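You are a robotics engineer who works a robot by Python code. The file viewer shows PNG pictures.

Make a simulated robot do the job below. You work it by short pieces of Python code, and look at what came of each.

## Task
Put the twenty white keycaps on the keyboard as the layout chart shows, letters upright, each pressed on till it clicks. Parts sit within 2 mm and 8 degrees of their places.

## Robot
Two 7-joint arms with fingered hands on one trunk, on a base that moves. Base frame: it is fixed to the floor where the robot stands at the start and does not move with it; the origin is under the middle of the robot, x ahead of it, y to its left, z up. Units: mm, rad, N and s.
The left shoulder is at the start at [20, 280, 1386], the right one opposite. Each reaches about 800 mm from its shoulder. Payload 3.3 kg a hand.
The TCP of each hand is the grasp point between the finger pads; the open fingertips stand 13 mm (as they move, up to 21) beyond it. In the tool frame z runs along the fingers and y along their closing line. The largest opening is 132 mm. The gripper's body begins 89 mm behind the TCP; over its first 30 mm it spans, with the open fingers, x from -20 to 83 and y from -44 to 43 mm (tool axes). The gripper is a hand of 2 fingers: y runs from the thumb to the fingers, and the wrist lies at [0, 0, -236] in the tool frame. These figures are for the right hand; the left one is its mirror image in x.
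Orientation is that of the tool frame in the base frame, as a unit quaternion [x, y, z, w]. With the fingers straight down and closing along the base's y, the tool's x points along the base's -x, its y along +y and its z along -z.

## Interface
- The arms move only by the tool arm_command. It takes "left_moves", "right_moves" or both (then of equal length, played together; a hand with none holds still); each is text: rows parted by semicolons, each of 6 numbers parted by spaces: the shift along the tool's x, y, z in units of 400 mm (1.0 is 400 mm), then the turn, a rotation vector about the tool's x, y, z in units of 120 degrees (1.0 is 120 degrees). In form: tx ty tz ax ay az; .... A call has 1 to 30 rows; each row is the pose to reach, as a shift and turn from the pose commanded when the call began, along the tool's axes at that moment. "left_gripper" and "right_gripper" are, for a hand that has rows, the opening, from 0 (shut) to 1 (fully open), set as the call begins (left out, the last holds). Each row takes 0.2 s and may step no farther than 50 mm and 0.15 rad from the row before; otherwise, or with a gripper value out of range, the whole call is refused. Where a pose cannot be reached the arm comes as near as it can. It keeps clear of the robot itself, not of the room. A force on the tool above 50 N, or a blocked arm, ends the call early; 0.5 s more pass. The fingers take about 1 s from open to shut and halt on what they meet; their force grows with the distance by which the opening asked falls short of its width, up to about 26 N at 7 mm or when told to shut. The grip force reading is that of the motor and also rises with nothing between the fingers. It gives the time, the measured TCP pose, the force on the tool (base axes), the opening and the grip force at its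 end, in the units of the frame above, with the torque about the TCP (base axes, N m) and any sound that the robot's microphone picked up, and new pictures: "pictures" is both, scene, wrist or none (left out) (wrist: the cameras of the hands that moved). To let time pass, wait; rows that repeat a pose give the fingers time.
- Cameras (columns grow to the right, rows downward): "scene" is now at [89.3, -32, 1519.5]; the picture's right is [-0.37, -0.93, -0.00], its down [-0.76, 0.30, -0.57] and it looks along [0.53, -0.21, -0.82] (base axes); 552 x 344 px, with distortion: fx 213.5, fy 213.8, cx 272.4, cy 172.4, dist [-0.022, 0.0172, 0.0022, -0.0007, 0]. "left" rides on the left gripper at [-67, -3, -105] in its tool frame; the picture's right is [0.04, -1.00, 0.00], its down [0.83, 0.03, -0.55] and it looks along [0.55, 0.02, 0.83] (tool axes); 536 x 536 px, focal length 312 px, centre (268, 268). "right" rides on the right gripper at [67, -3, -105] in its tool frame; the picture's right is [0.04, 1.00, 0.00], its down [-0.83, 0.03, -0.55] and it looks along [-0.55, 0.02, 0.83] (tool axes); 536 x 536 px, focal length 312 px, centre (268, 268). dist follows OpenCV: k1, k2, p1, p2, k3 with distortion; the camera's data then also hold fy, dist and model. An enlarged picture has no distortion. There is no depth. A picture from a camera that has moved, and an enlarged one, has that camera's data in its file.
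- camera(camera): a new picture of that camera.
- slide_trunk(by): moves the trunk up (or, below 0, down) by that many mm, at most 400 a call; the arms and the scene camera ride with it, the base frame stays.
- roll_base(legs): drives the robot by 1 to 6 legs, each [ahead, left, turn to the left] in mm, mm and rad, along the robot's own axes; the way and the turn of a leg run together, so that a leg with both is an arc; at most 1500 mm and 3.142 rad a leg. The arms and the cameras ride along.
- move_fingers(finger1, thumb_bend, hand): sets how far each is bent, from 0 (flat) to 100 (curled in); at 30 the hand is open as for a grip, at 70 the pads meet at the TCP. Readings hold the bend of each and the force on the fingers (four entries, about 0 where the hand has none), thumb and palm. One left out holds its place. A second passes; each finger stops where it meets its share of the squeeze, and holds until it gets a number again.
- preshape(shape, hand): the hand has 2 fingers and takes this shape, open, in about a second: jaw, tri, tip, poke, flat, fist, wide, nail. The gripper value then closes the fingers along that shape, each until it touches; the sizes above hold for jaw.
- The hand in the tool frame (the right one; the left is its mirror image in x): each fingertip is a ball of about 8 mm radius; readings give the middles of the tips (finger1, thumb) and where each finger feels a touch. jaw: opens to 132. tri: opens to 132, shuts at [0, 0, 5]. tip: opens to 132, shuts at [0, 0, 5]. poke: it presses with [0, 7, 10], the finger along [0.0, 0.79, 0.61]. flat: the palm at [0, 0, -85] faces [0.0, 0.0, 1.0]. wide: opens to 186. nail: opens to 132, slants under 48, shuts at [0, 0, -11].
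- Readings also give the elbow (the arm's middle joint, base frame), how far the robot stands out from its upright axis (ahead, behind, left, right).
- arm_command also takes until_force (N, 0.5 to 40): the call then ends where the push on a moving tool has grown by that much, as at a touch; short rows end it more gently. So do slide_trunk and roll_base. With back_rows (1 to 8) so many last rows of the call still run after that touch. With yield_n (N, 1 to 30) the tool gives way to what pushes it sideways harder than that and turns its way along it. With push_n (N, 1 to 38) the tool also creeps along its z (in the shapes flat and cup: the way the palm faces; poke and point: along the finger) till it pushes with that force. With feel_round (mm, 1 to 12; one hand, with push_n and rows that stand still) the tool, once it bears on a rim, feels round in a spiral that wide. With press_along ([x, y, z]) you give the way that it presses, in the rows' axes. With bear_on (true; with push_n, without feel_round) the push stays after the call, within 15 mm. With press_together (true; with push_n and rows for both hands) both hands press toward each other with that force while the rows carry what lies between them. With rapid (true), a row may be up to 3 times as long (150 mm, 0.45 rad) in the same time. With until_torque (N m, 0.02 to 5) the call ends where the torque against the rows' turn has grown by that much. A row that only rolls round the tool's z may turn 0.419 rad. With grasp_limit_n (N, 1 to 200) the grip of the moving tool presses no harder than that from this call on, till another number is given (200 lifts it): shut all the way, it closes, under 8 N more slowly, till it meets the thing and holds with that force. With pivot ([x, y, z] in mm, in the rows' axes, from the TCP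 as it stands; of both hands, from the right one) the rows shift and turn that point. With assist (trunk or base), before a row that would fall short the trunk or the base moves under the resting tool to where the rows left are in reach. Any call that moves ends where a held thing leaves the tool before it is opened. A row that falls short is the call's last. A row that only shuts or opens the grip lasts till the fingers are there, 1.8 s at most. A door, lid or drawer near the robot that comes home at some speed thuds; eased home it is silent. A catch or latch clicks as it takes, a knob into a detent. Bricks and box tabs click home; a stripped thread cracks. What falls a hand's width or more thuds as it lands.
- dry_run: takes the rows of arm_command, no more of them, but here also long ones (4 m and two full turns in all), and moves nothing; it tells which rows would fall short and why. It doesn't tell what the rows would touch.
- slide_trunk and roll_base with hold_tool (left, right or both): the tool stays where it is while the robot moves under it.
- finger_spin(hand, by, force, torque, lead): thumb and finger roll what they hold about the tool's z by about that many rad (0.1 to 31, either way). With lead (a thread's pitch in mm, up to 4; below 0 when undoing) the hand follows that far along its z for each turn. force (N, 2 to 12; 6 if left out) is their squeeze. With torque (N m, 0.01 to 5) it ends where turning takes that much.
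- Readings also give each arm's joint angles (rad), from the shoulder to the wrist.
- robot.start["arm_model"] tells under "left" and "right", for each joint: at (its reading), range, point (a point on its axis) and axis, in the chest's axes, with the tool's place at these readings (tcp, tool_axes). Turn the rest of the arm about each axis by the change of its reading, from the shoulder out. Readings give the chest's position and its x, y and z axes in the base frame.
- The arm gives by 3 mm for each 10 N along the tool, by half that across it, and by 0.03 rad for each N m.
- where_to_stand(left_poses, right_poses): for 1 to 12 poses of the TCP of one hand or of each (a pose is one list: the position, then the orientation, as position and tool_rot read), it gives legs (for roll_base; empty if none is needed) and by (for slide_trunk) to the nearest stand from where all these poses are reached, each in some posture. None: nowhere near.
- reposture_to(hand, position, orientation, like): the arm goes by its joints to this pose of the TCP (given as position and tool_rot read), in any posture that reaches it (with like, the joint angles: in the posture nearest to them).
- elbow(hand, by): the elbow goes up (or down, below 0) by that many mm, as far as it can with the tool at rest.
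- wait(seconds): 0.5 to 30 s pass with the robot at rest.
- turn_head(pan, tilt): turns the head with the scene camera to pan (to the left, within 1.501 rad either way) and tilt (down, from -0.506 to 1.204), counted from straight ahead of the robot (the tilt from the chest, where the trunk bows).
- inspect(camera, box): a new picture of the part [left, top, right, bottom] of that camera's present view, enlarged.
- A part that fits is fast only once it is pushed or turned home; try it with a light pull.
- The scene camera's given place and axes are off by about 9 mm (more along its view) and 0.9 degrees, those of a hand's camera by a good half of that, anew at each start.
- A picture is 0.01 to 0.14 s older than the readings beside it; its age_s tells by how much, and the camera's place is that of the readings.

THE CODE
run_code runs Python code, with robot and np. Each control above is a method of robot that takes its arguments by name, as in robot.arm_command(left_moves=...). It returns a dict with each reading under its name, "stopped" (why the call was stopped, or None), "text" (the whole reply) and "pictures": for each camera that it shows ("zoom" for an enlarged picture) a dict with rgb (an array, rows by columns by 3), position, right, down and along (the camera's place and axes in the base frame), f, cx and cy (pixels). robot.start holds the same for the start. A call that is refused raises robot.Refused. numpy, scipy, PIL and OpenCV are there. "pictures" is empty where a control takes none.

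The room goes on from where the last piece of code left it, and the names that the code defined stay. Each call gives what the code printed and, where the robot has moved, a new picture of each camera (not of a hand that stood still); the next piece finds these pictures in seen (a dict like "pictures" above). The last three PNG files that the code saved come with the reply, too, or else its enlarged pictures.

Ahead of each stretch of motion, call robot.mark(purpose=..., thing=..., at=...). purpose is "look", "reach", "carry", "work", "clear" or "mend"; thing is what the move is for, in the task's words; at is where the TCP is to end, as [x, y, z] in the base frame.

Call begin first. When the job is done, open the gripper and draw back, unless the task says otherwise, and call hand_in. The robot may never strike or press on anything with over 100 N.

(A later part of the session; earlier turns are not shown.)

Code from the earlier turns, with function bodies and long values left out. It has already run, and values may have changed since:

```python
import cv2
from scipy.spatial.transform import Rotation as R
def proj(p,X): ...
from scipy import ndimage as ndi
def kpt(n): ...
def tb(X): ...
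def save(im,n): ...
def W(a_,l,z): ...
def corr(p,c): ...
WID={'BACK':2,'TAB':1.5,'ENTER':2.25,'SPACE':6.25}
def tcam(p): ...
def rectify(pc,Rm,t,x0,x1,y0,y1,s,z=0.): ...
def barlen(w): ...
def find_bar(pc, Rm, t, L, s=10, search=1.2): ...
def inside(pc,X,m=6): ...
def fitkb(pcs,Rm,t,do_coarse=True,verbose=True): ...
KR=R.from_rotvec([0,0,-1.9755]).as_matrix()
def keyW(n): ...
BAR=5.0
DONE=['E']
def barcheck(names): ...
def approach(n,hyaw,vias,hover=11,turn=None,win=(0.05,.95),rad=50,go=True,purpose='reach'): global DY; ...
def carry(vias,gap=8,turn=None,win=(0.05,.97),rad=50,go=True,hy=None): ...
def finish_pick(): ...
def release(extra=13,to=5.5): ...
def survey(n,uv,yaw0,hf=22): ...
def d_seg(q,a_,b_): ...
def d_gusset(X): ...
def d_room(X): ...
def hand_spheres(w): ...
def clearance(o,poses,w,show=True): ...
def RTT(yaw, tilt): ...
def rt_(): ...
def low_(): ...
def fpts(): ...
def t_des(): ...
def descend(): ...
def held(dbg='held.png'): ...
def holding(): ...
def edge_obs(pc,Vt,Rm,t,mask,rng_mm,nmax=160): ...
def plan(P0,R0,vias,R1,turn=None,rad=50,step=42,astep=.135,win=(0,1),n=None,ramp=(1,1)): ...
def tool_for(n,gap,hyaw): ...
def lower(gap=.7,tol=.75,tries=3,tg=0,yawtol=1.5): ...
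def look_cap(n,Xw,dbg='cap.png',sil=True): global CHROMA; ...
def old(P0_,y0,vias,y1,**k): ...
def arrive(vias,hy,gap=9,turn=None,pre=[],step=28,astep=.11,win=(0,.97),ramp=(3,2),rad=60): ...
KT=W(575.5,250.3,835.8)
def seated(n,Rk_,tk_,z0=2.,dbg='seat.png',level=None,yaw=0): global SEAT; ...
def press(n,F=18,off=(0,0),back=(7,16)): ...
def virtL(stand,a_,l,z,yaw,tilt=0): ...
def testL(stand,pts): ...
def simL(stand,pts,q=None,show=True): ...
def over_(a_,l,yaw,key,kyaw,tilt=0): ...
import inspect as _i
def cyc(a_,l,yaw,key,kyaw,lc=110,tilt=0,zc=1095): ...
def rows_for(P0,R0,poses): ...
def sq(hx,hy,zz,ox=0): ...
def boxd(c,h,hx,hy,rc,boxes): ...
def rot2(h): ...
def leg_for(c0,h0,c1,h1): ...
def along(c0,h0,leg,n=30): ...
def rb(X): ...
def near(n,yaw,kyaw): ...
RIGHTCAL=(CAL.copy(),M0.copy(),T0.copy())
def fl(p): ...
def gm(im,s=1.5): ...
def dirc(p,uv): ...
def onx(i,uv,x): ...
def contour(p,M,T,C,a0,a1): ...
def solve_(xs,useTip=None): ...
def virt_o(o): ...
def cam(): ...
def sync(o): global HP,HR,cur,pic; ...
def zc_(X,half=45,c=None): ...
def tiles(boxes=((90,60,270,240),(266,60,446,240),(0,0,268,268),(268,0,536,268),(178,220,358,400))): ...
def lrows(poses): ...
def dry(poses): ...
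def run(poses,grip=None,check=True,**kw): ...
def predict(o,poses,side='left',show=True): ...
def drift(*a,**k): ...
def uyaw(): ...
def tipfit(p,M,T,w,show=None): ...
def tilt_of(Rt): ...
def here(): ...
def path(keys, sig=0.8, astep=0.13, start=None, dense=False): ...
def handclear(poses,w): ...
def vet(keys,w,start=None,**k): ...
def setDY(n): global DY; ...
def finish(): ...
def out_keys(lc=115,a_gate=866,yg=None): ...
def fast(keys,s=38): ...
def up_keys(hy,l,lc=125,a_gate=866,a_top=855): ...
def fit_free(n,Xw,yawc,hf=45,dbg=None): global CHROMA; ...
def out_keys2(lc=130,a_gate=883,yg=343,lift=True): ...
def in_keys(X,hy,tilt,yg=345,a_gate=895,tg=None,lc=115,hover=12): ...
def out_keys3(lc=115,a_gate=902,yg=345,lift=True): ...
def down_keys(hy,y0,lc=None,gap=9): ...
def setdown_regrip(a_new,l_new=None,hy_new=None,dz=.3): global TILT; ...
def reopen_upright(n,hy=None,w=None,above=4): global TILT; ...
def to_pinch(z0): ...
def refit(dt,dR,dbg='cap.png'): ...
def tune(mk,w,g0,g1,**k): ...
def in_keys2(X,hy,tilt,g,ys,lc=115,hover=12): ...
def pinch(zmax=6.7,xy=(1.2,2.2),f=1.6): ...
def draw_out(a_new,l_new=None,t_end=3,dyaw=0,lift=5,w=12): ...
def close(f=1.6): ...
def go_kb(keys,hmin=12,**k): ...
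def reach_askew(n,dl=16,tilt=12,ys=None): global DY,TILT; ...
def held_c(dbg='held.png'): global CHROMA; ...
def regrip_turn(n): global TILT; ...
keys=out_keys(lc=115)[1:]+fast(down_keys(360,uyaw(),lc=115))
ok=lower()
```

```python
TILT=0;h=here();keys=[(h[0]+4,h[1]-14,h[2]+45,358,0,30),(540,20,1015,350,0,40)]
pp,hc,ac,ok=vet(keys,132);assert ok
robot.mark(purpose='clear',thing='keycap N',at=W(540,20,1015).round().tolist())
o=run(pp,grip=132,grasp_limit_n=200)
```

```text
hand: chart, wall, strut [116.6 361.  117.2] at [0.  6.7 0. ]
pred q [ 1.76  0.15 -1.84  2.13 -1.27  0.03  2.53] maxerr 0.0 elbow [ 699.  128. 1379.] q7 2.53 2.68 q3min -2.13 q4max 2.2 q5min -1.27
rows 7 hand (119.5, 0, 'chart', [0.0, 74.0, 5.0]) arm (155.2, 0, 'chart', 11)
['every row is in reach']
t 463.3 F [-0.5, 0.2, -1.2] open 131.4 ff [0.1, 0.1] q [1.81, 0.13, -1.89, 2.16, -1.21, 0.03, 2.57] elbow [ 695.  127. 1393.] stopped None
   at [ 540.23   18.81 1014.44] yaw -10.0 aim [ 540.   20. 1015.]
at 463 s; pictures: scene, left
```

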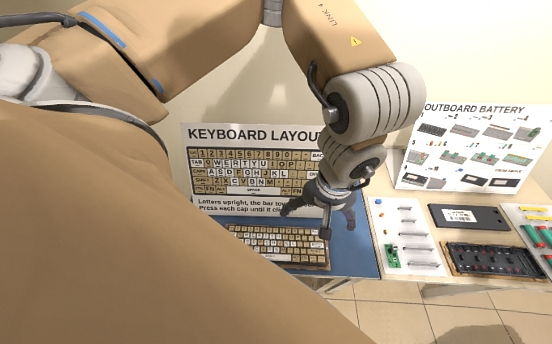

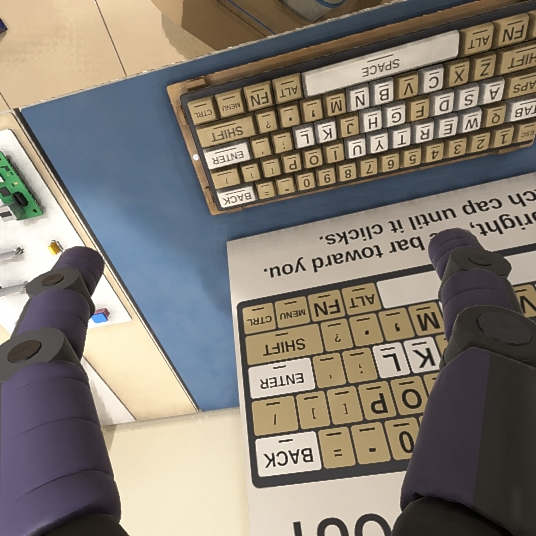

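```python
PCS=[tcam(zc_(KT+KR@np.array([x,-38,0]),62)) for x in (35,90,145,200,255)]
Rk_,tk_,ob=fitkb(PCS,HR.T@KR,HR.T@(KT-HP));print('kb',tb(HP+HR@tk_),'rot',np.degrees(R.from_matrix(HR@Rk_@KR.T).as_rotvec()))
def bar_any(n):
    X=tk_+Rk_@(kpt(n)+[0,-BAR,0])
    for pc in PCS:
        for L in ([barlen(WID.get(n,1))] if n not in ('SPACE','ENTER') else np.arange(24,17,-.5)):
            if inside(pc,np.array([X+Rk_[:,0]*(L/2+1.5),X-Rk_[:,0]*(L/2+1.5)])):
                b=find_bar(pc,Rk_,X,L,search=2)
                if b is not None: d=(X-pc['position'])@Rk_;return np.round(b[:3],2),(d[:2]/-d[2]).round(2)
for n in DONE: print(n,bar_any(n))
ims=[rectify(pc,Rk_,tk_,-8,294,-92,16,4)[0] for pc in PCS];out=ims[0].copy()
for im in ims[1:]:
    m=ndi.binary_erosion(~((im[...,0]>250)&(im[...,1]<5)),iterations=3);out[m]=im[m]
save(out,'a.png')
save(cv2.resize(robot.inspect(camera='scene',box=[175,118,345,222])['pictures']['zoom']['rgb'],None,fx=1.8,fy=1.8),'b.png')
pr_=robot.camera(camera='right')['pictures']['right'];u,v=proj(corr(pr_,RIGHTCAL[0]),keyW('H'))
save(robot.inspect(camera='right',box=[int(u-70),int(v-75),int(u+70),int(v+65)])['pictures']['zoom']['rgb'],'c.png')
```

```text
bars 35 rms mm 0.011
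kb [575.68 249.97 833.58] rot [-0.31 -0.14  0.17]
E (array([-0.21,  0.02, -2.05]), array([-0.5 ,  0.27]))
R (array([-0.05,  0.02, -0.11]), array([-0.43,  0.27]))
BACK (array([0.02, 0.  , 0.21]), array([0.18, 0.34]))
C (array([0.01, 0.01, 0.25]), array([-0.45,  0.13]))
A (array([-0.06, -0.01, -0.95]), array([-0.61,  0.2 ]))
TAB None
W (array([0.  , 0.01, 0.4 ]), array([-0.56,  0.27]))
S (array([ 0.02, -0.  ,  0.02]), array([-0.55,  0.2 ]))
G (array([ 0.03, -0.02,  0.04]), array([-0.34,  0.2 ]))
SPACE None
H (array([-0.02, -0.01, -0.04]), array([-0.28,  0.2 ]))
L (array([-0.03, -0.  , -0.42]), array([-0.07,  0.2 ]))
U (array([-0.02, -0.02, -0.27]), array([-0.23,  0.27]))
T (array([-0.07,  0.  , -0.88]), array([-0.36,  0.27]))
D (array([ 0.02, -0.  ,  0.13]), array([-0.48,  0.2 ]))
Y (array([-0.02,  0.01, -0.06]), array([-0.29,  0.27]))
K (array([-0.02, -0.01, -0.16]), array([-0.14,  0.2 ]))
ENTER (array([ 0.04, -0.01,  0.54]), array([0.17, 0.2 ]))
B (array([ 0.01, -0.01, -0.01]), array([-0.31,  0.13]))
N (array([-0.01, -0.01,  0.11]), array([-0.24,  0.13]))
at 463 s; pictures: a.png, b.png, c.png
```

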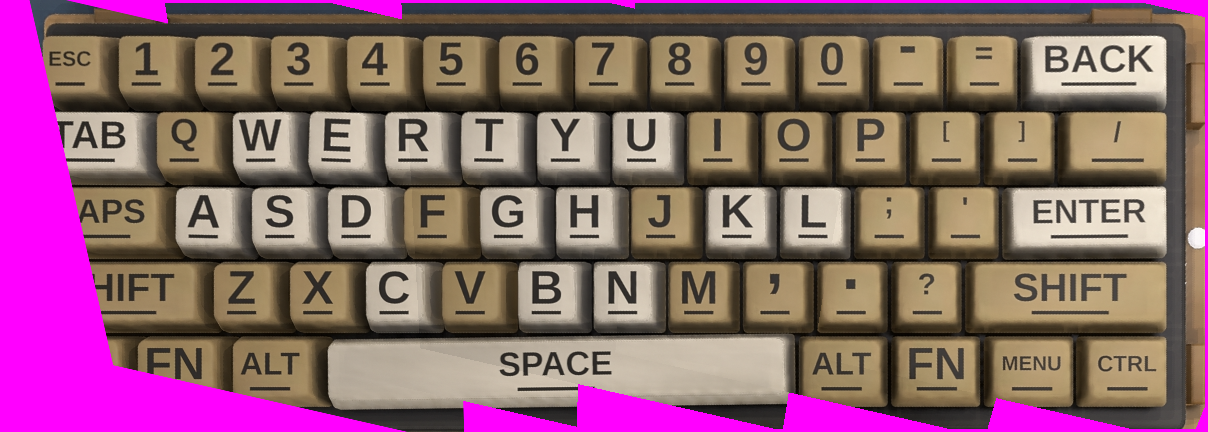

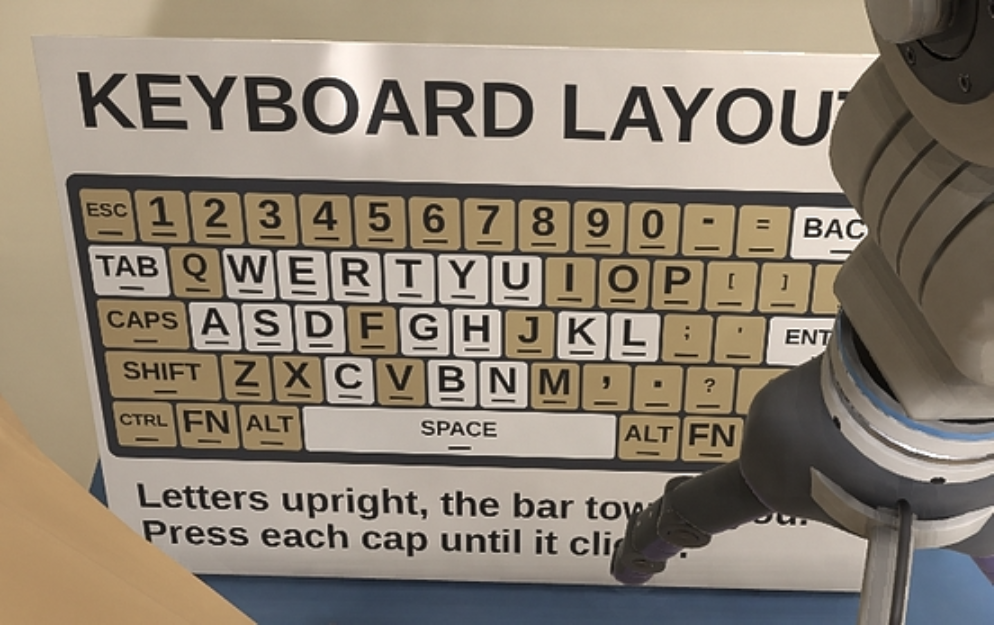

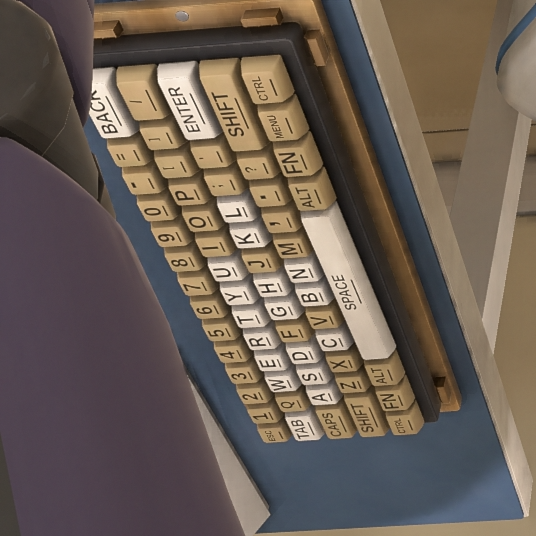

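Request:
hand_in()

```text
Handed in.
```

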